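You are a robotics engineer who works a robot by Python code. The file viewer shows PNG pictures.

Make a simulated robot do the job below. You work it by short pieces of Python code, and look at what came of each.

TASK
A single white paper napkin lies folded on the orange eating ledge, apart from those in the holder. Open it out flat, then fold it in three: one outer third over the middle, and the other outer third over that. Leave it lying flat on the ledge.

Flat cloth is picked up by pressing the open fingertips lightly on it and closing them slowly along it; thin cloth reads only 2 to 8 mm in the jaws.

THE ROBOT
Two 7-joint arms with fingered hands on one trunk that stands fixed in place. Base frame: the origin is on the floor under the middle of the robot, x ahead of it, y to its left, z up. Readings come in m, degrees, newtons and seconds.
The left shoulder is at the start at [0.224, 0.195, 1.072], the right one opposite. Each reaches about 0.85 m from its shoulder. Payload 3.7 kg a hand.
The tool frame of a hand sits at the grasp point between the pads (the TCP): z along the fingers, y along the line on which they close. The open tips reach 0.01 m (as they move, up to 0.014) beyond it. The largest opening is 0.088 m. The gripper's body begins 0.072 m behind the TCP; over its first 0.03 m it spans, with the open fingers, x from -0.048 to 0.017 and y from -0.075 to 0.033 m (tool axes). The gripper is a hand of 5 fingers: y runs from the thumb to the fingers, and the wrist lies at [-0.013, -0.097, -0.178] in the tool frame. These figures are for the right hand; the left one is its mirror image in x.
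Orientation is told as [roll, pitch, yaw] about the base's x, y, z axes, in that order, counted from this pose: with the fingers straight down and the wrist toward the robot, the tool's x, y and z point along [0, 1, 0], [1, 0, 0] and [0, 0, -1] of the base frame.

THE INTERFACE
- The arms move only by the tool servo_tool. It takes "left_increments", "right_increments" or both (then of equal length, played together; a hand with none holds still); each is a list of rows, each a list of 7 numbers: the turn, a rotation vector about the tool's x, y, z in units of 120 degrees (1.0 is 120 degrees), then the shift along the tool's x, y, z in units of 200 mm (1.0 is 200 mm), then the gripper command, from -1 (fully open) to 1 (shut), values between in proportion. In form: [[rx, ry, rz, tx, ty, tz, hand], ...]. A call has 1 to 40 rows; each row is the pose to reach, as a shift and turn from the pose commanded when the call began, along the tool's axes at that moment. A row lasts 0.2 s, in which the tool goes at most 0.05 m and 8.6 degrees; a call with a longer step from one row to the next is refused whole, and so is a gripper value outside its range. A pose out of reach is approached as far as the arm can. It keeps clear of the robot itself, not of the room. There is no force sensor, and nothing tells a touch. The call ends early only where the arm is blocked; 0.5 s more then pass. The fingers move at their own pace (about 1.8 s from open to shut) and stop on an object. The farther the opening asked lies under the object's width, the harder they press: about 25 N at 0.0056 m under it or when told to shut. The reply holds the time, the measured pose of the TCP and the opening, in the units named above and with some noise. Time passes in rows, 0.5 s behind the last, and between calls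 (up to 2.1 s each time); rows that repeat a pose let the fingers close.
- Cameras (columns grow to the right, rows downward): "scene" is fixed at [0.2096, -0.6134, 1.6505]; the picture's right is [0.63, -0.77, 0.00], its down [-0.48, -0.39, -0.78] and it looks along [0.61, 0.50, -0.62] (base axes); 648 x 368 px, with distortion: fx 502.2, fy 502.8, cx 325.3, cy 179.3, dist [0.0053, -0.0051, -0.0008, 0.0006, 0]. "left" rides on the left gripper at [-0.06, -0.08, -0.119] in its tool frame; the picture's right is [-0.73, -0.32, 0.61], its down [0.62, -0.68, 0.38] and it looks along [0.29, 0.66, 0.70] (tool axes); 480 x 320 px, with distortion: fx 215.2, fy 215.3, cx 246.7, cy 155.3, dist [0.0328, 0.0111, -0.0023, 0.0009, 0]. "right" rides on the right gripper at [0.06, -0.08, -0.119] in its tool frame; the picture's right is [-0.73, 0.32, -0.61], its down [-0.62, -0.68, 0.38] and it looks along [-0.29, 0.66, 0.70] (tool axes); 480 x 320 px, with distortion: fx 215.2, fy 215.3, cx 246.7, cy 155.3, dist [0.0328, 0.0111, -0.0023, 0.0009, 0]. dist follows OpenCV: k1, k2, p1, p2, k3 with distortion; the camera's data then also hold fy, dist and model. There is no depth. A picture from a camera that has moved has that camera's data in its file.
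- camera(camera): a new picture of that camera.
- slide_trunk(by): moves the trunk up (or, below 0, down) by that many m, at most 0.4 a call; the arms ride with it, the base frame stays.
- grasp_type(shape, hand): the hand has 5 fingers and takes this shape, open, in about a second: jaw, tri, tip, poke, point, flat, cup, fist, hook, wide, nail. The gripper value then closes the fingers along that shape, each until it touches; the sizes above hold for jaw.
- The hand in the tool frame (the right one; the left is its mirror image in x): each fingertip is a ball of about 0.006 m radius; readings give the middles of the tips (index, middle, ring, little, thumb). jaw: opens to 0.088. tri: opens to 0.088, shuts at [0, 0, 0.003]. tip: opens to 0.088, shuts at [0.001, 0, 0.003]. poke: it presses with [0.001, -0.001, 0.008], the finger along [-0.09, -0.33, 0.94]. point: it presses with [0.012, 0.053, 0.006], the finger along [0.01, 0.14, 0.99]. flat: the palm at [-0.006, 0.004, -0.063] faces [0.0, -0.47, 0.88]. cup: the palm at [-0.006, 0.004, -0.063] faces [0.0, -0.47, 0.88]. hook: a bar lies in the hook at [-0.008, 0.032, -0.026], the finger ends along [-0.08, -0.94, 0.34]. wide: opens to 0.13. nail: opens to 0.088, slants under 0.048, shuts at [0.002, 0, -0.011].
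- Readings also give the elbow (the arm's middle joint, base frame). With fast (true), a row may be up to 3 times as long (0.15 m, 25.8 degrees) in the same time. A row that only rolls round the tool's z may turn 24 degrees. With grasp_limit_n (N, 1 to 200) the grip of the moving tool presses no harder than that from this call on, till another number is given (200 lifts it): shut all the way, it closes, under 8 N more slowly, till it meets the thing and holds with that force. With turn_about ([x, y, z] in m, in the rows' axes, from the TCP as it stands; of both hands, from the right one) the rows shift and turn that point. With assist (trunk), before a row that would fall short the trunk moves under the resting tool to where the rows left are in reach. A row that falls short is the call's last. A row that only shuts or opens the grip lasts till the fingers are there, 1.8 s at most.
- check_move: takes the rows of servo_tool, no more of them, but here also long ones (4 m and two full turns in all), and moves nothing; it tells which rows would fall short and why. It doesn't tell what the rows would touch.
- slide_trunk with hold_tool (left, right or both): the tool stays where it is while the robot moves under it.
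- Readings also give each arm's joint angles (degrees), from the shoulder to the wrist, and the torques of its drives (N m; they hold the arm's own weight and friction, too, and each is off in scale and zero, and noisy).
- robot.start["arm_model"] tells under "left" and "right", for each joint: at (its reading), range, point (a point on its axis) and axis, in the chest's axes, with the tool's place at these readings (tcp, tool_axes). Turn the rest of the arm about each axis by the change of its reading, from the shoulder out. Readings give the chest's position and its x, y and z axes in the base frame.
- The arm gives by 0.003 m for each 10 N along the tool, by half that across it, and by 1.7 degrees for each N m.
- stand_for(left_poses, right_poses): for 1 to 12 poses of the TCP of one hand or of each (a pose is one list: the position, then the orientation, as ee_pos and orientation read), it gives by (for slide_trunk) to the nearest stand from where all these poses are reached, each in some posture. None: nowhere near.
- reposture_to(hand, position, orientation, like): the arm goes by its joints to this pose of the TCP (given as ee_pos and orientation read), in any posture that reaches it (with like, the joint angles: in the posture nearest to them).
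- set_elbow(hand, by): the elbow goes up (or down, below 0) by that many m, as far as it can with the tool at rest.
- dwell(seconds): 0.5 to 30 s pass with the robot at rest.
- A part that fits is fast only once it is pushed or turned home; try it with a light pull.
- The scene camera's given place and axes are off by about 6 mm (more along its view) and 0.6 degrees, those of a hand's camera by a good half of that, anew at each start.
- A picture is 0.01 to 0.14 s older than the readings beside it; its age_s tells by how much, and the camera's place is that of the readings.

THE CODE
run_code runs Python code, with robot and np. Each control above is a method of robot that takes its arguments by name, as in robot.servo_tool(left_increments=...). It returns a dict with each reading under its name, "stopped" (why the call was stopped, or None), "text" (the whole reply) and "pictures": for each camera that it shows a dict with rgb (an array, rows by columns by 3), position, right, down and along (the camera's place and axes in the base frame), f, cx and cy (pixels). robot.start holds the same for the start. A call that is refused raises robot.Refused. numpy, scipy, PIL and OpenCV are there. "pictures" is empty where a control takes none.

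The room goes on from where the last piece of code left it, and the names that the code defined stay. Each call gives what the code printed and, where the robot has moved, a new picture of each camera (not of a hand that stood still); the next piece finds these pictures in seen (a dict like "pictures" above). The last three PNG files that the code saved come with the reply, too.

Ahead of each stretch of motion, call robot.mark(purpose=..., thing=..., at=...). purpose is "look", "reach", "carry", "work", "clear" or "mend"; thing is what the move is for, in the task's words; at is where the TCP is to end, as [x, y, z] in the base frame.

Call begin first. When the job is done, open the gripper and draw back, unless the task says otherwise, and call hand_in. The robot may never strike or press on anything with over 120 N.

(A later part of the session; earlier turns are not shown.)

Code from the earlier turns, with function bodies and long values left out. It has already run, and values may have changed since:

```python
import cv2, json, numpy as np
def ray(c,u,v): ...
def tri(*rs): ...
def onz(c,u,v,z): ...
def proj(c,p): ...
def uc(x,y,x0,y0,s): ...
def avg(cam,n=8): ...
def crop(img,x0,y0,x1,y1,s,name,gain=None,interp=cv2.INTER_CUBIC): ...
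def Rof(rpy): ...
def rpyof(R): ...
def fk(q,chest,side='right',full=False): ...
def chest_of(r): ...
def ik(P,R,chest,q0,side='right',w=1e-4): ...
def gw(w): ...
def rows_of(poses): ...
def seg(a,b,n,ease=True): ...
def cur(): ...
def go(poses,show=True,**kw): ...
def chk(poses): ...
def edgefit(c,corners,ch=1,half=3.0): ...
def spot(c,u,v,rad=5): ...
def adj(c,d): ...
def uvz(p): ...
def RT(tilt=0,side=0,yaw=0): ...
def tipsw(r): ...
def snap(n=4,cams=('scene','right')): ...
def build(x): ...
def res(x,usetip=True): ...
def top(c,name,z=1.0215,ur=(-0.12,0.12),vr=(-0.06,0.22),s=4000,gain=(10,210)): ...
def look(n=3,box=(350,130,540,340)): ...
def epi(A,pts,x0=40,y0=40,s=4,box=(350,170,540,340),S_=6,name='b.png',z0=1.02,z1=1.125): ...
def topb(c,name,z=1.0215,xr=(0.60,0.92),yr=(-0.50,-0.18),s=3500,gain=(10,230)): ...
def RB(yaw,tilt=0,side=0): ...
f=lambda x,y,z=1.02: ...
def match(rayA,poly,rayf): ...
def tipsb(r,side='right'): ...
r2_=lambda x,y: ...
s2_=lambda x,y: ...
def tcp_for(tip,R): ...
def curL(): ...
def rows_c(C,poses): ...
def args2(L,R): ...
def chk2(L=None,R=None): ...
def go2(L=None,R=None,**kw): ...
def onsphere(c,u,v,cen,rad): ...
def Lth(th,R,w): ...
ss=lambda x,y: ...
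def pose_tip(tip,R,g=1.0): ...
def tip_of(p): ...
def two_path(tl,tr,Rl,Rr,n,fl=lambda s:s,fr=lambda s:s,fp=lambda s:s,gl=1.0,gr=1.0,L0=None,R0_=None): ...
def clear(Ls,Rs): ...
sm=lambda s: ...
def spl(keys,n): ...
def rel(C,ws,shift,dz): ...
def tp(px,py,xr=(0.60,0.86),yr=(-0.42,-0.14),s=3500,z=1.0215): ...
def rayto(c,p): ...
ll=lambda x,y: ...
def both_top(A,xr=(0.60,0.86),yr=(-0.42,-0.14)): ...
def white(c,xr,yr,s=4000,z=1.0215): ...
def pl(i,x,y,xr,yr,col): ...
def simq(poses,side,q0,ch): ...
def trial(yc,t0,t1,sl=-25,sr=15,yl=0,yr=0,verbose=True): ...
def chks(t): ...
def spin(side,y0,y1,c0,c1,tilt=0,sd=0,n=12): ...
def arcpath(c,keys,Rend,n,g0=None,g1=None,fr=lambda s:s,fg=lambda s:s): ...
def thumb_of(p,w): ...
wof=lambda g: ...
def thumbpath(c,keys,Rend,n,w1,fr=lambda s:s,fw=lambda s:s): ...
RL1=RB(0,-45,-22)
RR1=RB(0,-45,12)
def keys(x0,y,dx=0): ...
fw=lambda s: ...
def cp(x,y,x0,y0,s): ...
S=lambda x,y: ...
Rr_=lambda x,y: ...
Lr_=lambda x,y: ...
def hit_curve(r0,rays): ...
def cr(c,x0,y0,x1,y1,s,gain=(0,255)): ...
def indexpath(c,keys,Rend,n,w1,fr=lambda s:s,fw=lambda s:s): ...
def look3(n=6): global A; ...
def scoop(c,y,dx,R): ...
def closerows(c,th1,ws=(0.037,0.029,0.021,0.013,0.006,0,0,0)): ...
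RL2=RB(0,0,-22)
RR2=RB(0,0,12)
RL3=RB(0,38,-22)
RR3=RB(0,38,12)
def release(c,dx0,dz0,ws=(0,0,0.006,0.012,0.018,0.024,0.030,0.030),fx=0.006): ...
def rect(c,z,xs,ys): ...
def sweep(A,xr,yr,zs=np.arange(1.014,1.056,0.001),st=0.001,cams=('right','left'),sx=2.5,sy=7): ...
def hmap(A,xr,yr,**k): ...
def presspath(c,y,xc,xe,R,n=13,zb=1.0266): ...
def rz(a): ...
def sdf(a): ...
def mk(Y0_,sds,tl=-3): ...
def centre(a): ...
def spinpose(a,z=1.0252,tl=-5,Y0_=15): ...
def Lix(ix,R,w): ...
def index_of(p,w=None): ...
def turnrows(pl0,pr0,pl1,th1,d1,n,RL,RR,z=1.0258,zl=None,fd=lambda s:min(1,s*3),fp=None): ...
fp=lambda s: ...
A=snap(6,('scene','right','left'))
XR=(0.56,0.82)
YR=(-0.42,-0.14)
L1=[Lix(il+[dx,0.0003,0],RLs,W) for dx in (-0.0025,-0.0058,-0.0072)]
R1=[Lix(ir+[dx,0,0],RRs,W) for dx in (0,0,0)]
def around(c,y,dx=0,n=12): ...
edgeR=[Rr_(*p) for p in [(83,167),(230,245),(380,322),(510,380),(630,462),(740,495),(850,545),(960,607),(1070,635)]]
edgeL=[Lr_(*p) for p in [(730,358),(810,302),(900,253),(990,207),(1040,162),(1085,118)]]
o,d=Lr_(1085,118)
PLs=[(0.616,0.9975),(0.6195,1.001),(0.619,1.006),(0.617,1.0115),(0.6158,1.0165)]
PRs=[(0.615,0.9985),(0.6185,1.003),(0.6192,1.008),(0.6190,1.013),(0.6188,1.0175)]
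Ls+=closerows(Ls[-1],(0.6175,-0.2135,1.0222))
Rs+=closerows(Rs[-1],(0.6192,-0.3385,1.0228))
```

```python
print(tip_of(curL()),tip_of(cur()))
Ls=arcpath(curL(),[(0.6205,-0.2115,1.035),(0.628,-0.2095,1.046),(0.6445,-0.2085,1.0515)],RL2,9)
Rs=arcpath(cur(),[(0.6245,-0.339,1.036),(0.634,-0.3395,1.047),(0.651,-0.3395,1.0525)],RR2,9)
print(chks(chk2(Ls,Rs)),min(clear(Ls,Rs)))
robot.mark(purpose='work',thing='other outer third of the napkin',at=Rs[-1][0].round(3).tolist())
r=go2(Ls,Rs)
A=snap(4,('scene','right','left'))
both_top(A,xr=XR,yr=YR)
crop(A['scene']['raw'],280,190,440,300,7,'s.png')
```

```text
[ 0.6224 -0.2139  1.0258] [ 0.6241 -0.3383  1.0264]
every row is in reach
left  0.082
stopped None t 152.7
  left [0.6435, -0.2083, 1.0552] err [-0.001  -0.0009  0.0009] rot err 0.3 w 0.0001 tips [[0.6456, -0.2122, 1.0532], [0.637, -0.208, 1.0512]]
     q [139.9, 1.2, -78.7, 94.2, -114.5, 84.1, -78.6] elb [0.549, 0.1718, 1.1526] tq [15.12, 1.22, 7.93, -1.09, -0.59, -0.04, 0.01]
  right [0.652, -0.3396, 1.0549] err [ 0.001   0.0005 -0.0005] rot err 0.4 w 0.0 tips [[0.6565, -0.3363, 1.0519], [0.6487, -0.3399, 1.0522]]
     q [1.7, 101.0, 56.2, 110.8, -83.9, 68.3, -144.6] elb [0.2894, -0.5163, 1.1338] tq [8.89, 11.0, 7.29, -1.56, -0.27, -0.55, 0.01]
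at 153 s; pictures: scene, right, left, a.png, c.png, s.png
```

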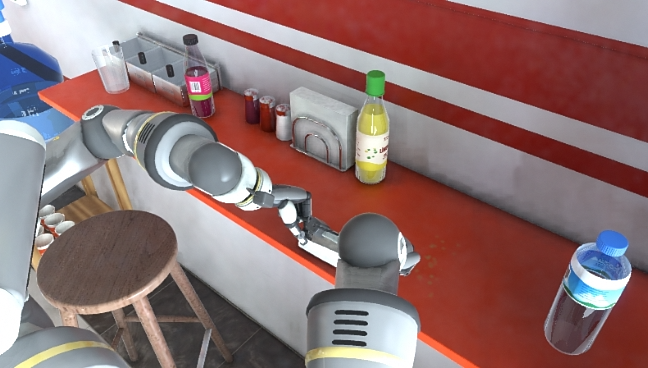

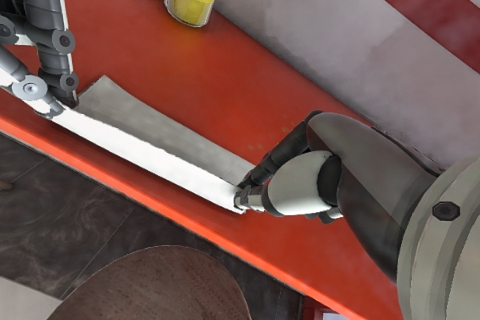

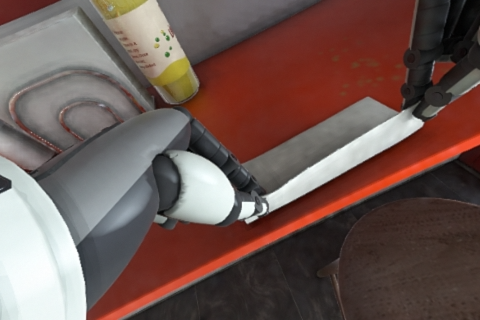

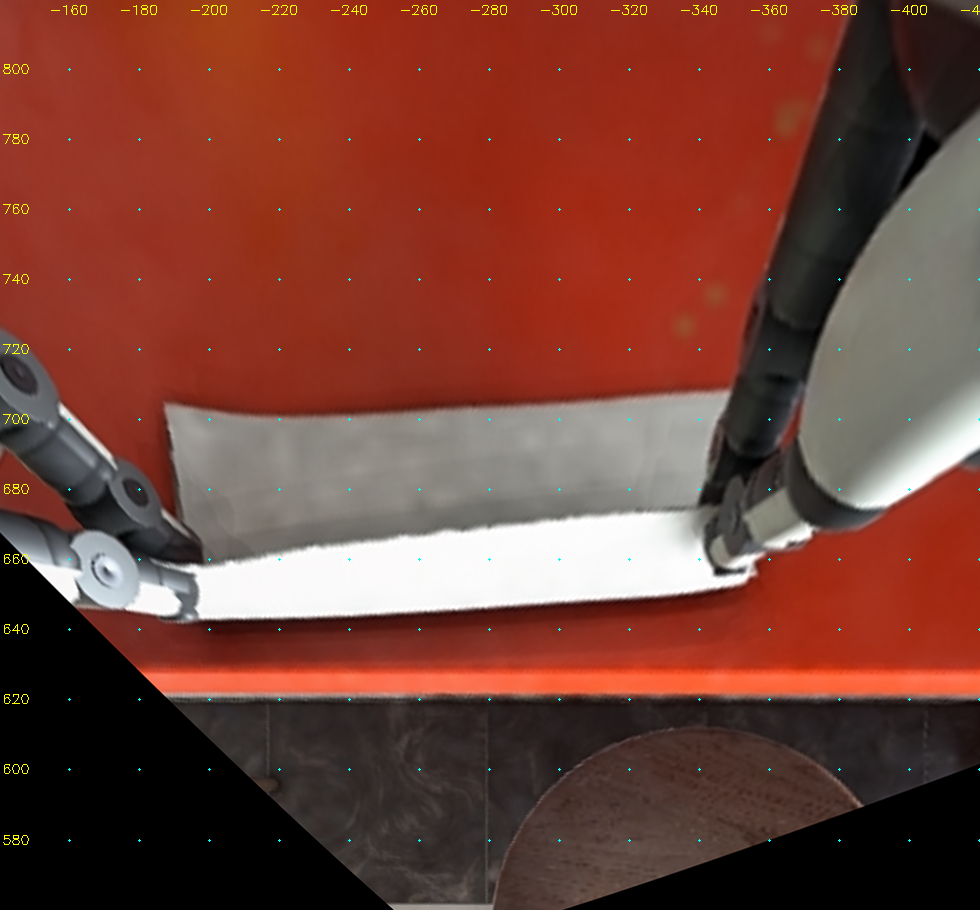

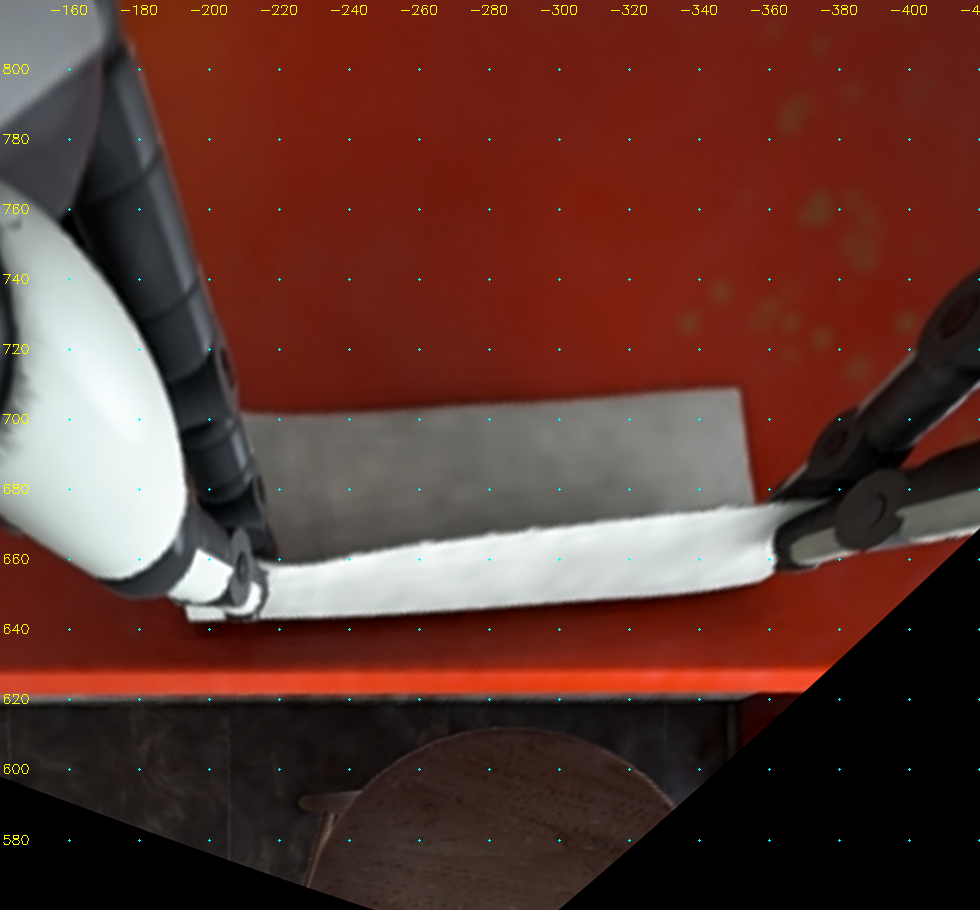

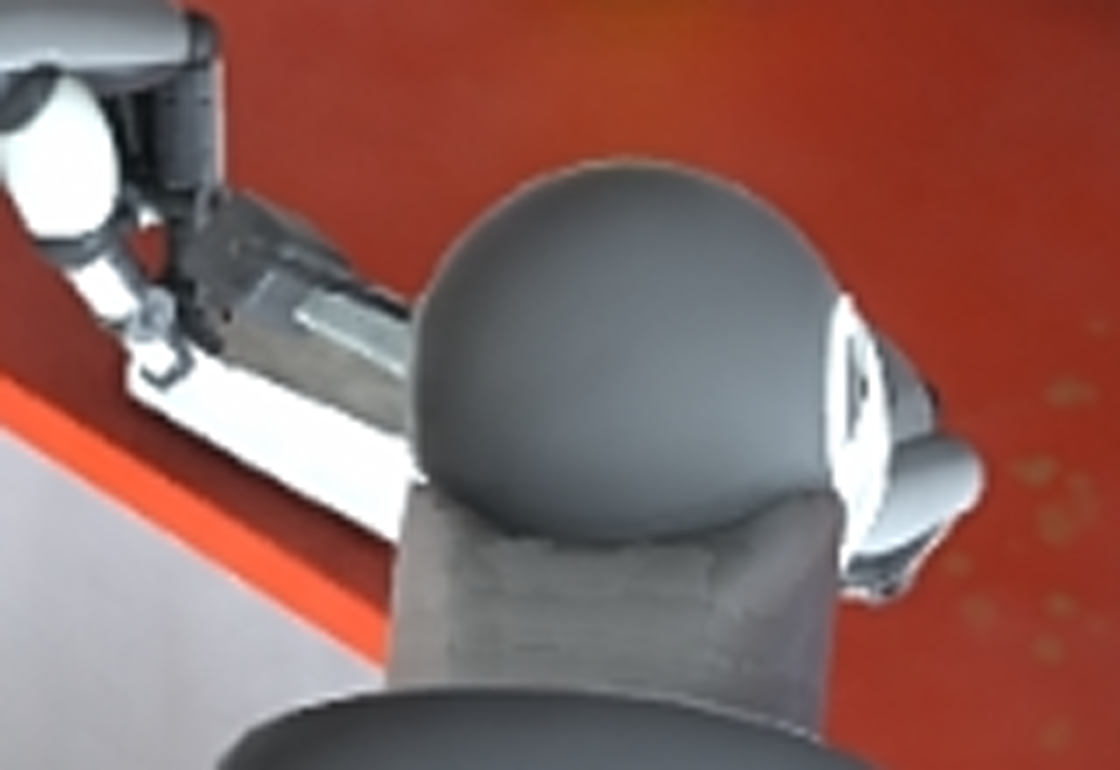

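```python
Ls=arcpath(curL(),[(0.657,-0.2075,1.0495),(0.668,-0.2070,1.0435),(0.6755,-0.2065,1.036)],RL3,8)
Rs=arcpath(cur(),[(0.663,-0.3388,1.050),(0.674,-0.338,1.0435),(0.6815,-0.3372,1.0355)],RR3,8)
print(chks(chk2(Ls,Rs)),min(clear(Ls,Rs)))
robot.mark(purpose='work',thing='other outer third of the napkin',at=Rs[-1][0].round(3).tolist())
r=go2(Ls,Rs)
A=snap(6,('scene','right','left'))
both_top(A,xr=XR,yr=YR)
crop(A['scene']['raw'],280,190,440,300,7,'s.png')
```

```text
every row is in reach
left  0.088
stopped None t 156.7
  left [0.6761, -0.2064, 1.0379] err [-0.0011 -0.001  -0.0003] rot err 0.1 w 0.0001 tips [[0.6765, -0.2103, 1.035], [0.6685, -0.2061, 1.0388]]
     q [141.0, -6.4, -83.8, 55.9, -73.8, 85.6, -102.1] elb [0.5406, 0.1276, 1.1566] tq [16.68, 1.97, 6.63, -0.86, -0.09, -0.11, -0.02]
  right [0.6838, -0.3375, 1.0365] err [ 0.0005  0.0003 -0.0013] rot err 0.3 w 0.0 tips [[0.6855, -0.3348, 1.033], [0.679, -0.3389, 1.0355]]
     q [-15.0, 128.2, 55.2, 73.4, -58.1, 91.7, -157.2] elb [0.4111, -0.4399, 1.1973] tq [14.02, 7.5, 5.9, -2.19, -0.07, -0.11, -0.03]
at 157 s; pictures: scene, right, left, a.png, c.png, s.png
```

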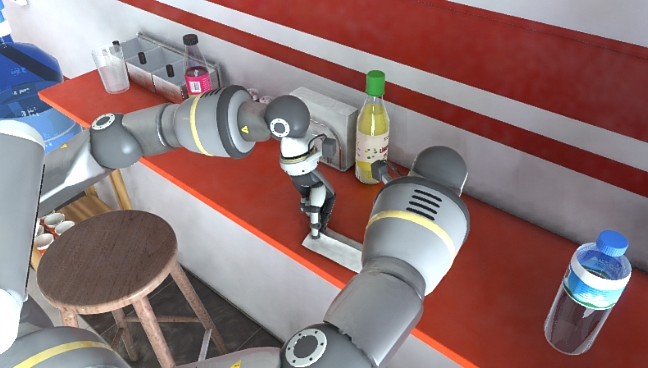

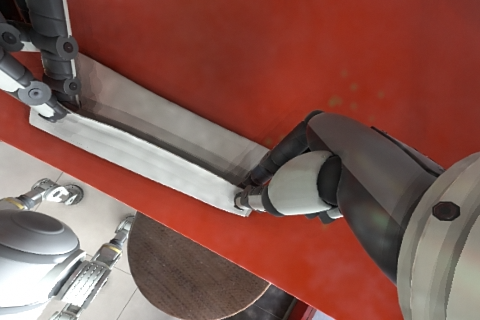

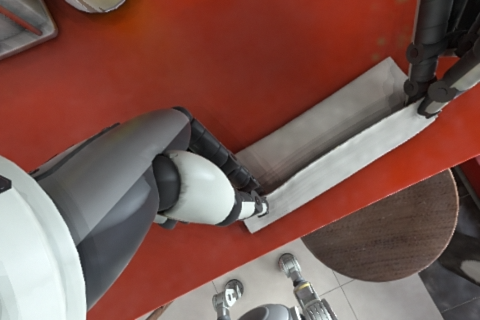

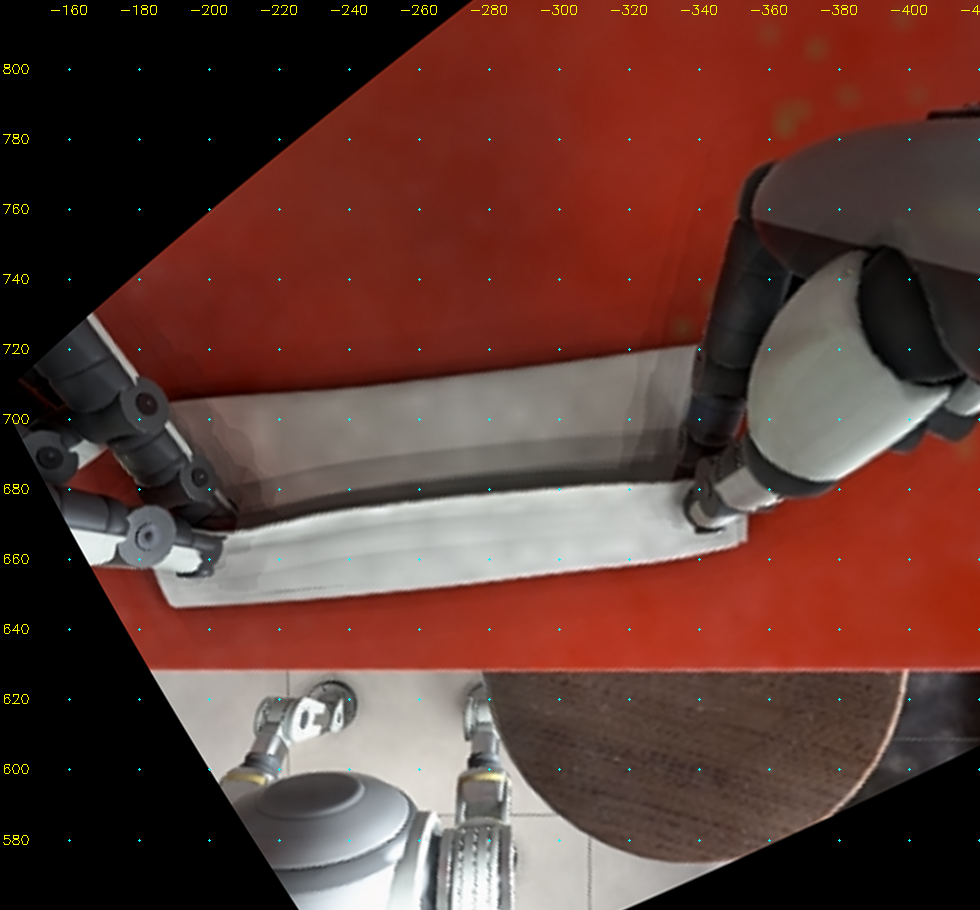

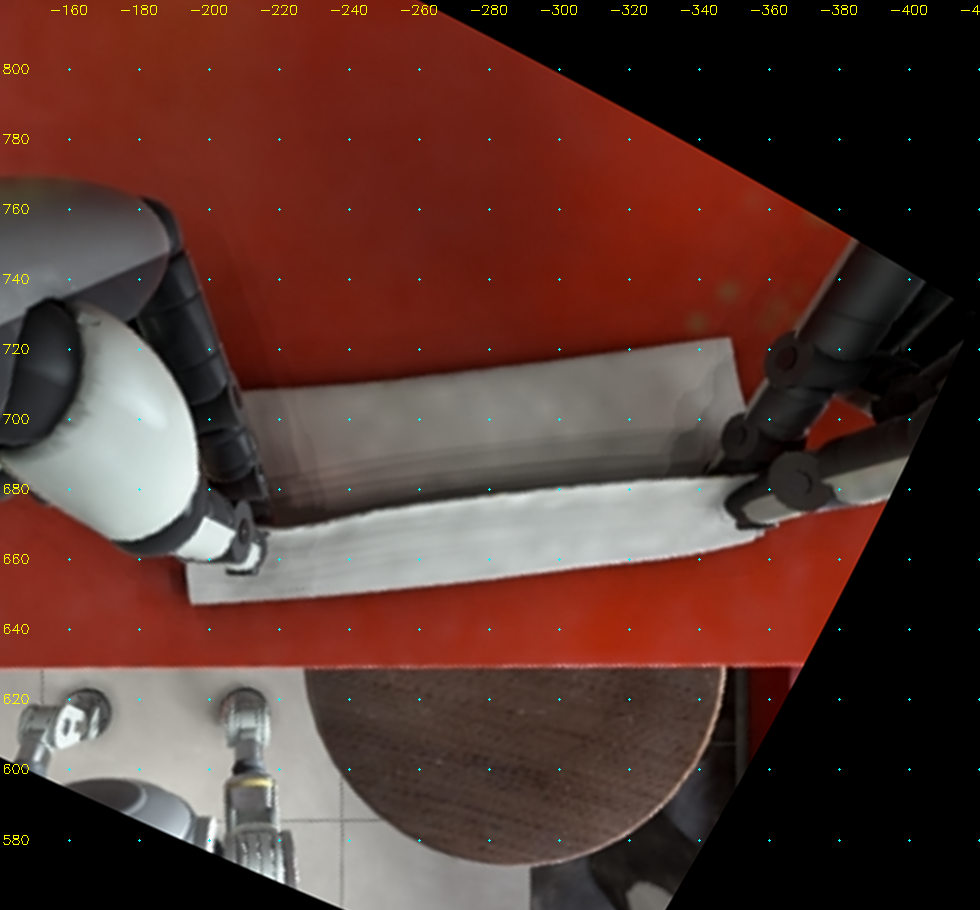

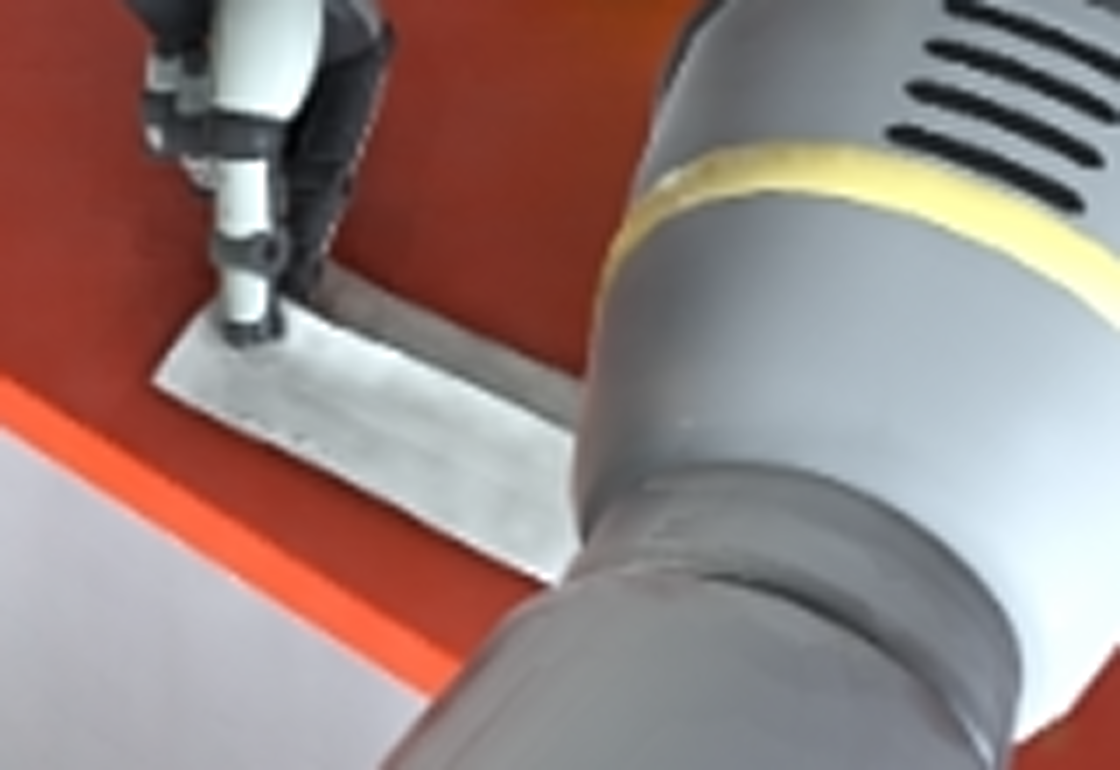

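```python
def laydown(c,dx,dz,sd,fwd,zb):
    rows=[(c[0]+np.array([dx*s,0,dz*s]),c[1],1.0) for s in (0.25,0.65,0.92)]
    c1=(c[0]+np.array([dx,0,dz]),c[1],1.0)
    th=c1[0]+c1[1]@np.array([0,-0.005,0.003])
    T=[33,26,19,12,5,-2,-7,-9,-9]
    Wd=[0.003,0.008,0.014,0.020,0.024,0.024,0.024,0.024,0.024]
    F=[0,0,0,0.1,0.3,0.55,0.8,0.95,1.0];Z=[0,0,0,0.05,0.18,0.4,0.68,0.9,1.0]
    for t,w,f,z in zip(T,Wd,F,Z):
        rows.append(Lth((th[0]+fwd*f,th[1],th[2]+(zb-th[2])*z),RB(0,t,sd),w))
    return rows
Ls=laydown(curL(),0.016,-0.0015,-22,0.003,1.0278);Rs=laydown(cur(),0.005,0.0005,12,0.004,1.0280)
for a,b in zip(Ls,Rs): print(thumb_of(a,wof(a[2])).round(4),index_of(a).round(4),thumb_of(b,wof(b[2])).round(4),index_of(b).round(4))
print(chks(chk2(Ls,Rs)),min(clear(Ls,Rs)))
robot.mark(purpose='work',thing='other outer third of the napkin',at=Rs[-1][0].round(3).tolist())
r=go2(Ls,Rs)
A=snap(8,('scene','right','left'))
both_top(A,xr=XR,yr=YR)
crop(A['scene']['raw'],280,190,440,300,7,'s.png')
```

```text
[ 0.6753 -0.2061  1.04  ] [ 0.6839 -0.2064  1.0324] [ 0.6786 -0.3374  1.0401] [ 0.6872 -0.3372  1.0324]
[ 0.6817 -0.2061  1.0394] [ 0.6903 -0.2064  1.0318] [ 0.6806 -0.3374  1.0403] [ 0.6892 -0.3372  1.0326]
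[ 0.6861 -0.2061  1.039 ] [ 0.6947 -0.2064  1.0314] [ 0.682  -0.3374  1.0404] [ 0.6906 -0.3372  1.0327]
[ 0.6876 -0.2065  1.0376] [ 0.6993 -0.2068  1.0291] [ 0.6826 -0.3372  1.0391] [ 0.6943 -0.337   1.0305]
[ 0.6876 -0.2065  1.0376] [ 0.7048 -0.2068  1.0284] [ 0.6826 -0.3372  1.0391] [ 0.6997 -0.337   1.0298]
[ 0.6876 -0.2065  1.0376] [ 0.7114 -0.2068  1.0286] [ 0.6826 -0.3372  1.0391] [ 0.7064 -0.337   1.03  ]
[ 0.6879 -0.2065  1.0371] [ 0.7185 -0.2068  1.0298] [ 0.683  -0.3372  1.0385] [ 0.7136 -0.337   1.0312]
[ 0.6885 -0.2065  1.0358] [ 0.7238 -0.2068  1.032 ] [ 0.6838 -0.3372  1.0371] [ 0.7191 -0.337   1.0332]
[ 0.6892 -0.2065  1.0337] [ 0.7247 -0.2068  1.0342] [ 0.6848 -0.3372  1.0346] [ 0.7203 -0.337   1.0351]
[ 0.69   -0.2065  1.0309] [ 0.7253 -0.2068  1.0345] [ 0.6858 -0.3372  1.0315] [ 0.7211 -0.337   1.0351]
[ 0.6904 -0.2065  1.0288] [ 0.7256 -0.2068  1.0336] [ 0.6864 -0.3372  1.0291] [ 0.7215 -0.337   1.0339]
[ 0.6906 -0.2065  1.0278] [ 0.7257 -0.2068  1.0326] [ 0.6866 -0.3372  1.028 ] [ 0.7217 -0.337   1.0328]
every row is in reach
left  0.087
stopped None t 160.1
  left [0.7046, -0.2064, 1.0352] err [-0.0034 -0.0006  0.0028] rot err 0.2 w 0.0235 tips [[0.7225, -0.2076, 1.0343], [0.6862, -0.2083, 1.0313]]
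     q [150.0, 1.7, -98.5, 89.8, -115.3, 63.9, -74.3] elb [0.5305, 0.1768, 1.2033] tq [13.4, 1.87, 5.98, -1.93, -0.25, 0.17, -0.14]
  right [0.7032, -0.338, 1.0359] err [-0.0008 -0.0004  0.0032] rot err 0.4 w 0.0247 tips [[0.7213, -0.3367, 1.0358], [0.6849, -0.3374, 1.0313]]
     q [-4.4, 103.7, 53.9, 108.5, -91.3, 52.8, -143.2] elb [0.3074, -0.5115, 1.1383] tq [5.94, 10.57, 4.53, -0.96, 0.16, 0.17, -0.14]
at 160 s; pictures: scene, right, left, a.png, c.png, s.png
```

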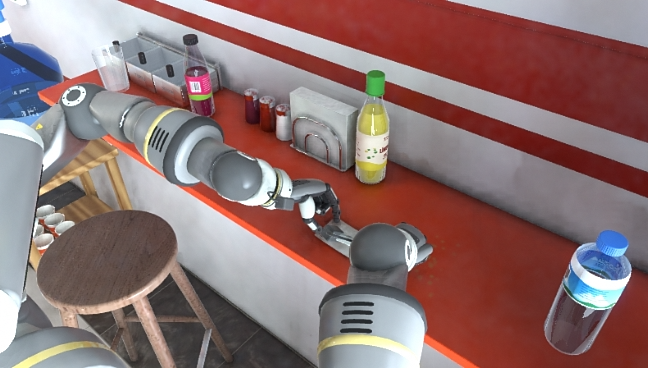

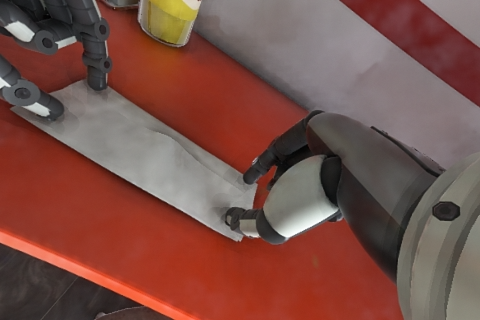

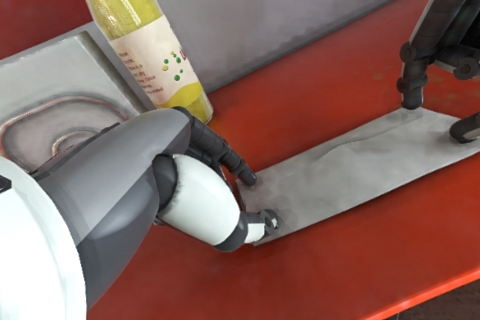

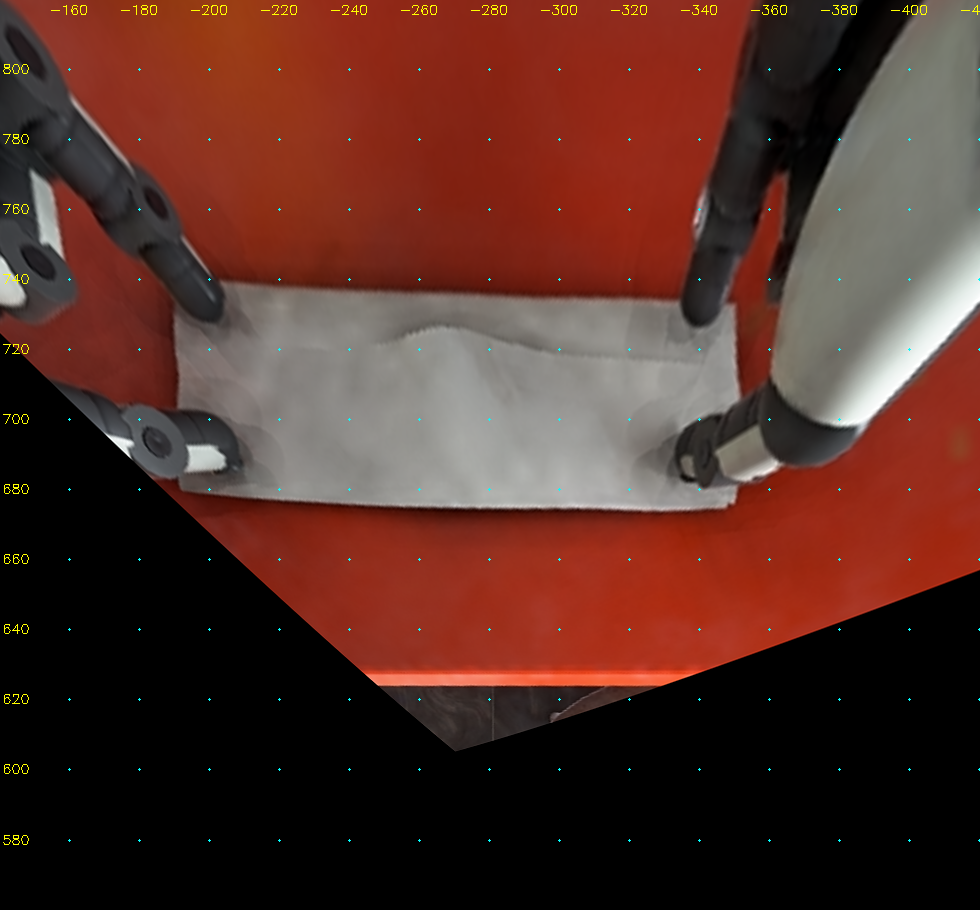

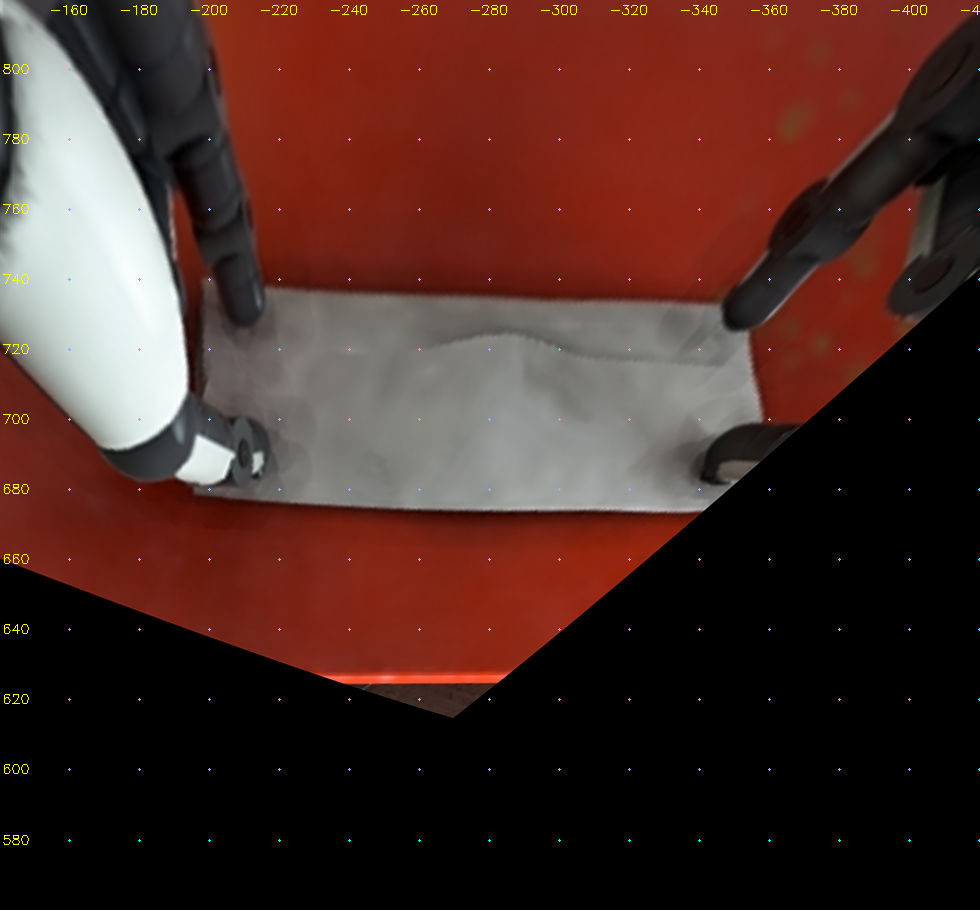

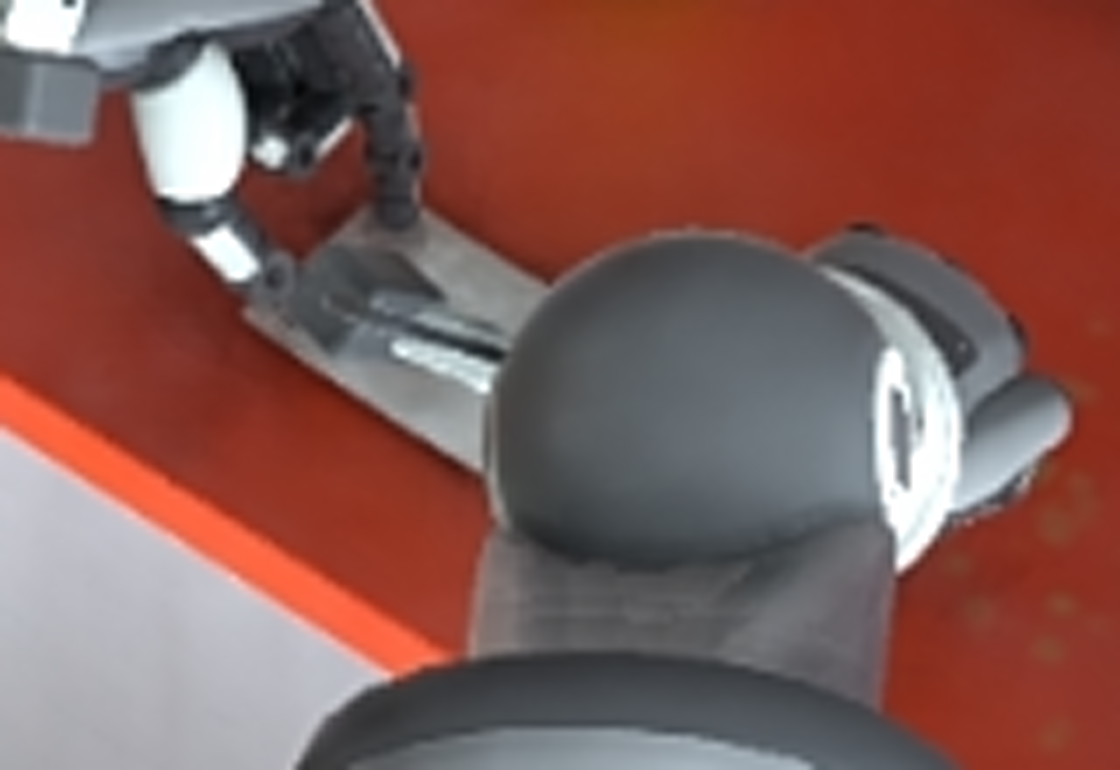

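```python
A=snap(24,('scene','right','left'))
hmap(A,(0.668,0.744),(-0.345,-0.20))
crop(A['right']['raw'],0,60,290,260,4,'a.png',gain=(30,200))
crop(A['left']['raw'],210,80,480,260,4,'c.png',gain=(30,200))
print(chk2([curL()],[cur()]))
```

```text
y: -200 -210 -220 -230 -240 -250 -260 -270 -280 -290 -300 -310 -320 -330 -340
  744    .    .    .    .    6    5    4   36    8    .    .    5   18   18   18
  740    .    .    .    .    .    6    6    .    8    .    .    .    .    .    .
  736    .    .    .    .    .    .    .    .    .    8    .    .    .    .    .
  732    .    .    .    .    .    .    .    .    .    .    .    .    .    .    .
  728    .    .   36   13   13   12   10   11    .    .    .    .    .    .   24
  724   28   28   28   14   13   13   11    .    .    .    .    .    .    .   24
  720   36   14   14   14   14   14    .    .    .    .    .   13    .   17   15
  716   14   14   15   15   15   15    .    .    .   15   14   14   -2   17   26
  712   12   11    .   16   16   16   35    .    .   16   15   15   -1    .   10
  708   13   13   13   14   15   17   18    .    .   17   16   16    .    .   10
  704   13   13   14   14   15   16   19   22    .    .   16   16    .    .    .
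  700   13   13   14   14   14   15   18   20   19    .   16   15   15    .    .
  696   14   14   14   13   14   15   18   20   20   20    .   15   15    .   11
  692    3    .    .   14   13    .    .   20   22   22   -3   14    .    .    .
  688    5    .   35   14   14   14   17   18   23   23   -3   -3    1   17   17
  684    5    .    .   14   14   14   17   17   16   15   15   11    .   17    .
  680    7    5    .   14   11   10   11   15   15   14   13    .    .    .    .
  676    5    5    .   13   11   11   12   12   13   13   13   12   11    .    .
  672    .    .    .   13   13    .    .   12   13   13    .   10    8   34    5
every row is in reach
left fingertips at the last pose, as now bent (base frame): [[0.726, -0.208, 1.031], [0.699, -0.185, 1.066], [0.696, -0.169, 1.067], [0.695, -0.159, 1.068], [0.69, -0.208, 1.028]]
right fingertips at the last pose, as now bent (base frame): [[0.723, -0.337, 1.032], [0.696, -0.353, 1.068], [0.693, -0.368, 1.071], [0.691, -0.379, 1.075], [0.687, -0.338, 1.027]]
at 160 s; pictures: scene, a.png, c.png
```

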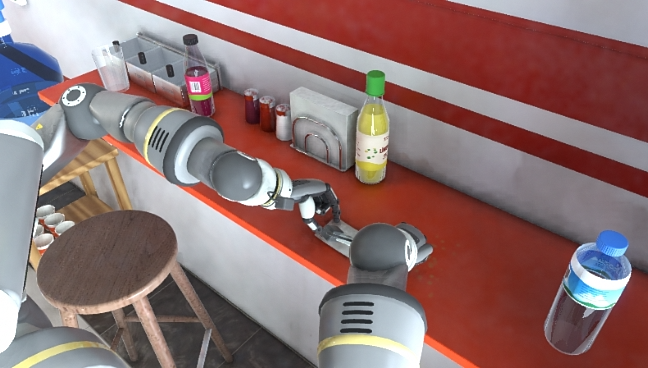

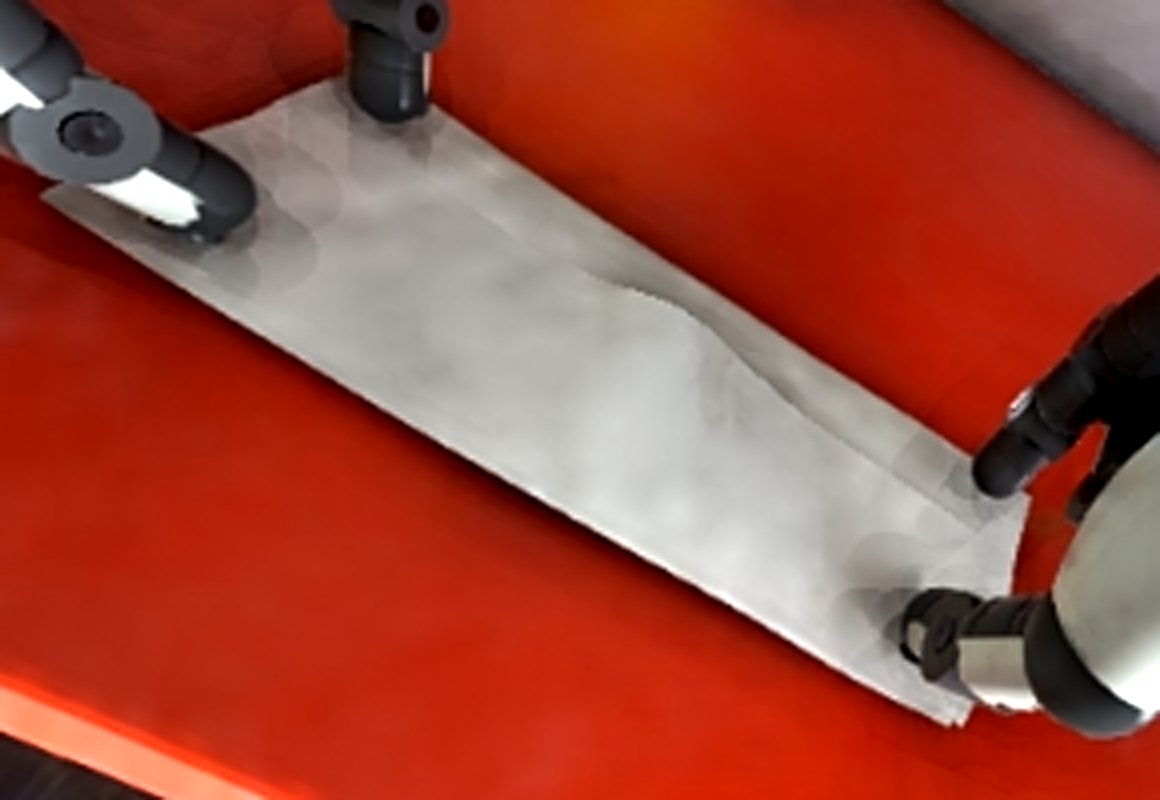

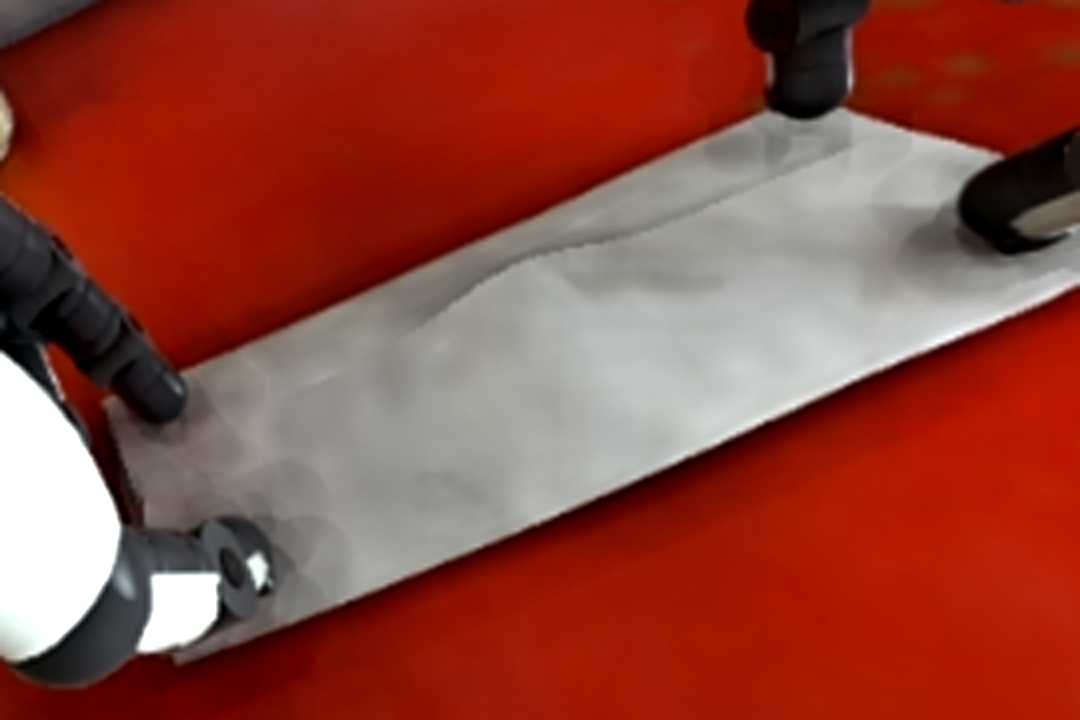

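```python
c=cur();upR=(c[0]+np.array([0,0,0.009]),c[1],c[2])
RRe=RB(0,-28,12)
Rs=[upR]+arcpath(upR,[(0.695,-0.350,1.060),(0.650,-0.392,1.085),(0.595,-0.425,1.090)],RRe,11,fr=lambda s:s)
c=curL();upL=(c[0]+np.array([0,0,0.009]),c[1],c[2])
RLp=RB(0,2,-22);gp=gw(0.012)
Ls=[upL]+arcpath(upL,[(0.703,-0.222,1.052),(0.700,-0.255,1.054),(0.699,-0.2725,1.043),(0.699,-0.274,1.0270)],RLp,10,g1=gp,fr=lambda s:s*1.5,fg=lambda s:(s-0.1)*3)
Ls+=[Ls[-1]]
print(chks(chk2(Ls,Rs)),clear(Ls,Rs))
robot.mark(purpose='work',thing='folded napkin',at=Ls[-1][0].round(3).tolist())
r=go2(Ls,Rs)
A=snap(8,('scene','right','left'))
both_top(A,xr=XR,yr=YR)
crop(A['scene']['raw'],280,190,440,300,7,'s.png')
```

```text
every row is in reach
left  [np.float64(0.087), np.float64(0.088), np.float64(0.09), np.float64(0.094), np.float64(0.1), np.float64(0.11), np.float64(0.124), np.float64(0.138), np.float64(0.153), np.float64(0.169), np.float64(0.18), np.float64(0.188)]
stopped None t 163.0
  left [0.6967, -0.2727, 1.0307] err [-0.0024  0.0002  0.0009] rot err 0.2 w 0.0108 tips [[0.7054, -0.2745, 1.0282], [0.684, -0.2744, 1.0287]]
     q [145.7, -10.9, -93.2, 69.4, -103.3, 67.0, -85.2] elb [0.5263, 0.1005, 1.1827] tq [12.92, 2.3, 5.25, -1.52, -0.06, 0.15, -0.13]
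  right [0.5936, -0.426, 1.0928] err [-0.     -0.0004  0.0002] rot err 0.2 w 0.0249 tips [[0.6108, -0.4248, 1.0985], [0.5773, -0.4257, 1.0821]]
     q [9.4, 71.5, 65.3, 120.8, -93.6, 65.0, -161.7] elb [0.1979, -0.5186, 0.9954] tq [4.02, 14.12, 6.25, -0.05, 0.1, -0.65, -0.04]
at 163 s; pictures: scene, right, left, a.png, c.png, s.png
```

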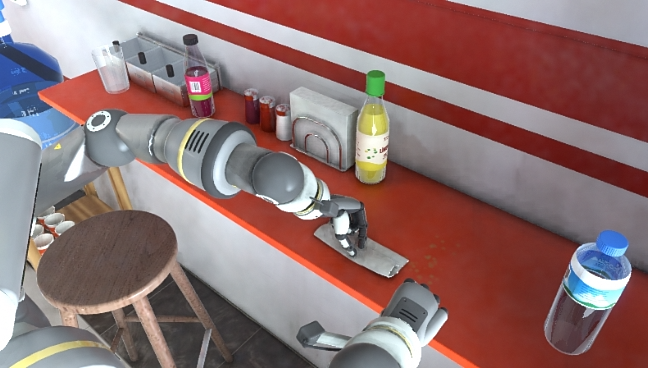

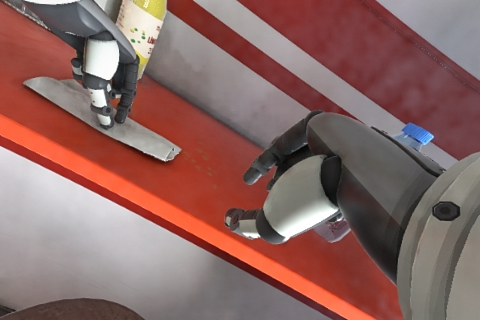

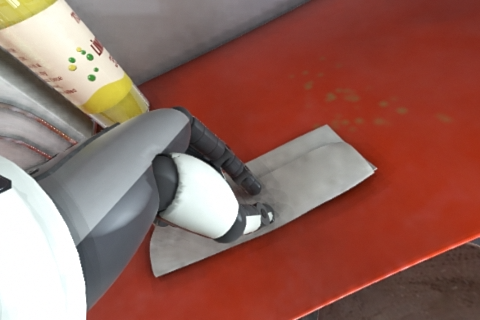

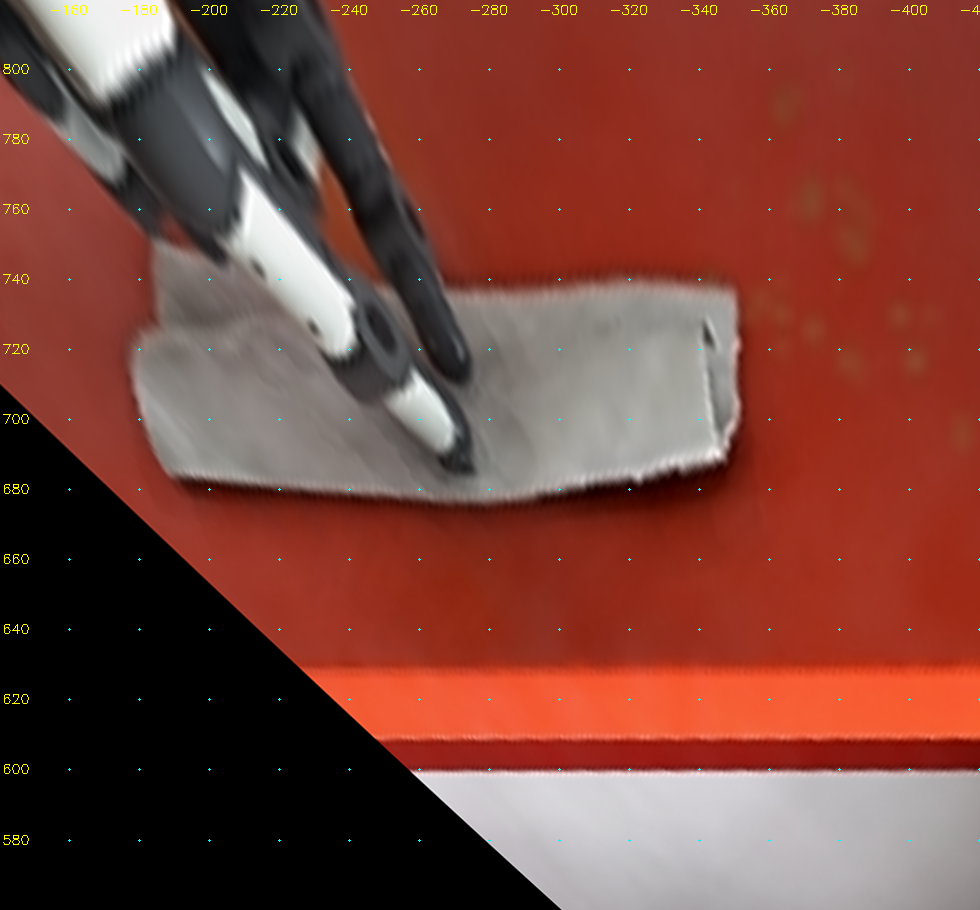

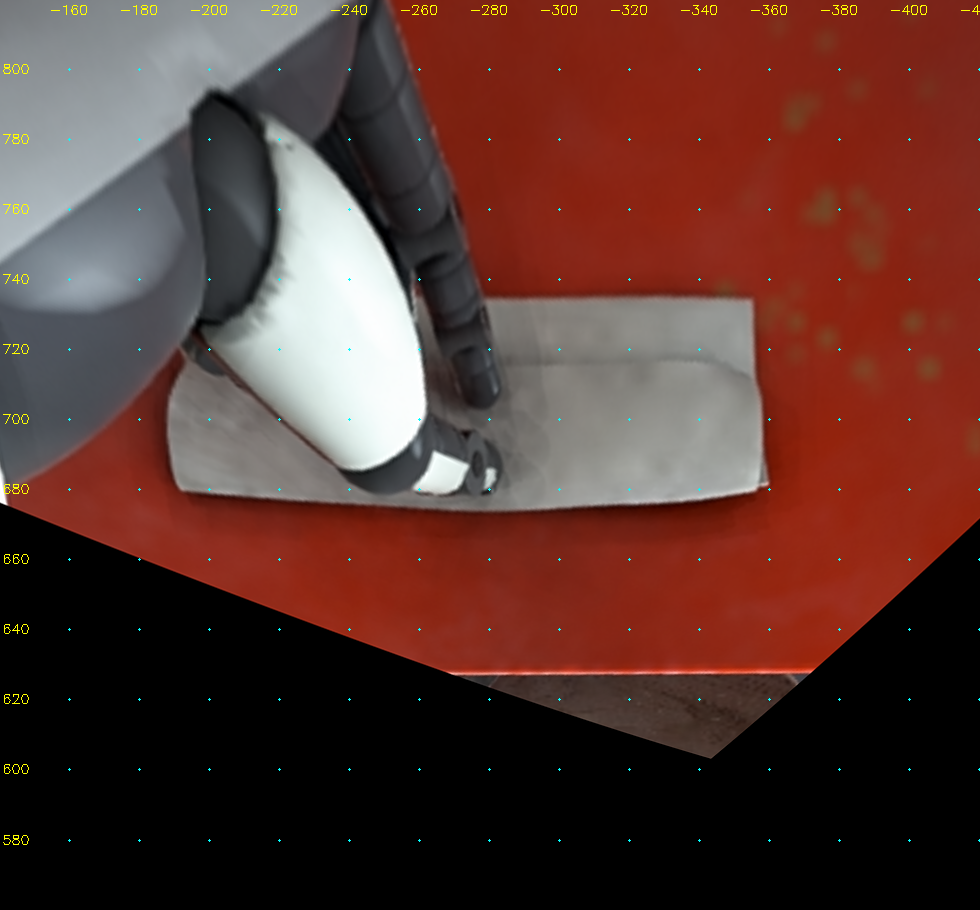

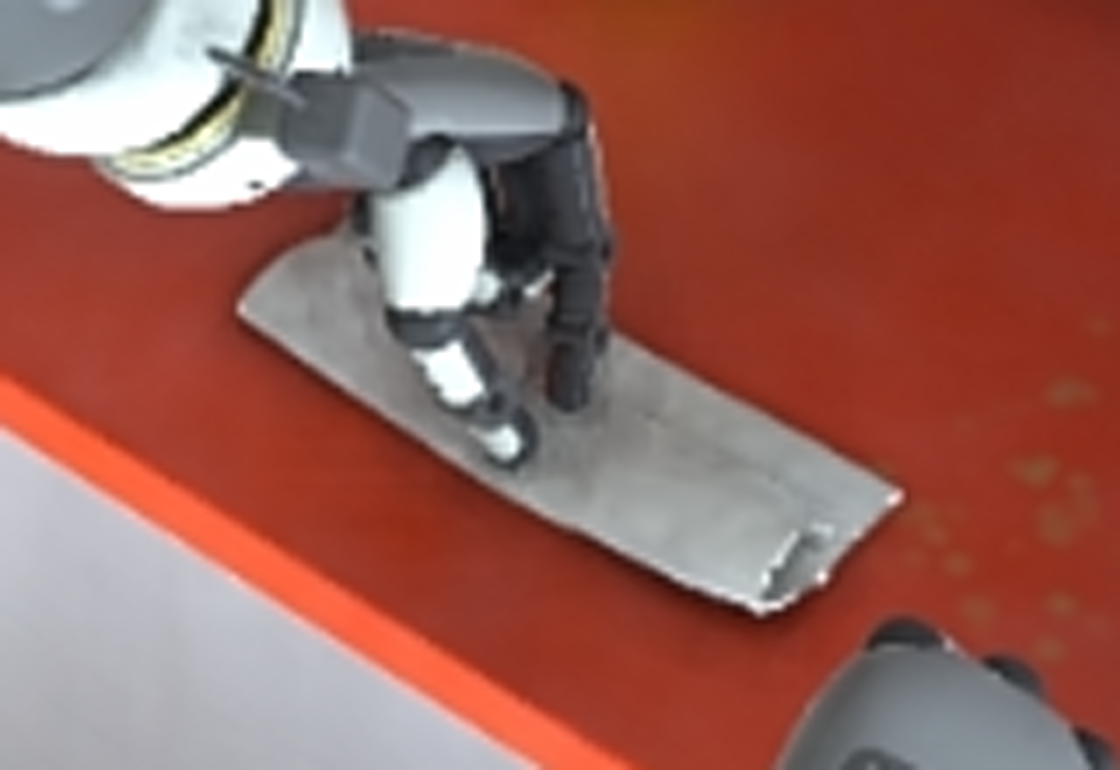

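```python
c=curL();upL=(c[0]+np.array([0,0,0.008]),c[1],c[2])
Ls=[upL]+arcpath(upL,[(0.694,-0.262,1.052),(0.668,-0.205,1.075)],RB(0,-6,-22),6,g1=gw(0.02),fg=lambda s:s*1.5-0.3)
print(chks(chk2(Ls,None)))
robot.mark(purpose='clear',thing='folded napkin',at=Ls[-1][0].round(3).tolist())
r=go2(Ls,None)
```

```text
every row is in reach
left 
stopped None t 164.9
  left [0.6673, -0.205, 1.0773] err [-0.0004 -0.0011 -0.0005] rot err 0.1 w 0.018 tips [[0.682, -0.2062, 1.0756], [0.6525, -0.2055, 1.0729]]
     q [153.1, 2.8, -90.7, 92.8, -109.0, 72.0, -76.0] elb [0.5252, 0.1791, 1.2143] tq [13.97, 2.86, 7.77, -2.67, -0.55, -0.25, -0.01]
  right [0.5947, -0.4251, 1.0911] err [ 0.0011  0.0005 -0.0015] rot err 0.2 w 0.0249 tips [[0.6119, -0.4238, 1.0968], [0.5784, -0.4249, 1.0804]]
     q [6.0, 72.1, 69.5, 121.0, -92.5, 64.2, -161.7] elb [0.1933, -0.52, 0.9961] tq [3.73, 13.6, 6.45, -0.07, 0.0, -0.61, 0.0]
at 165 s; pictures: scene, left
```

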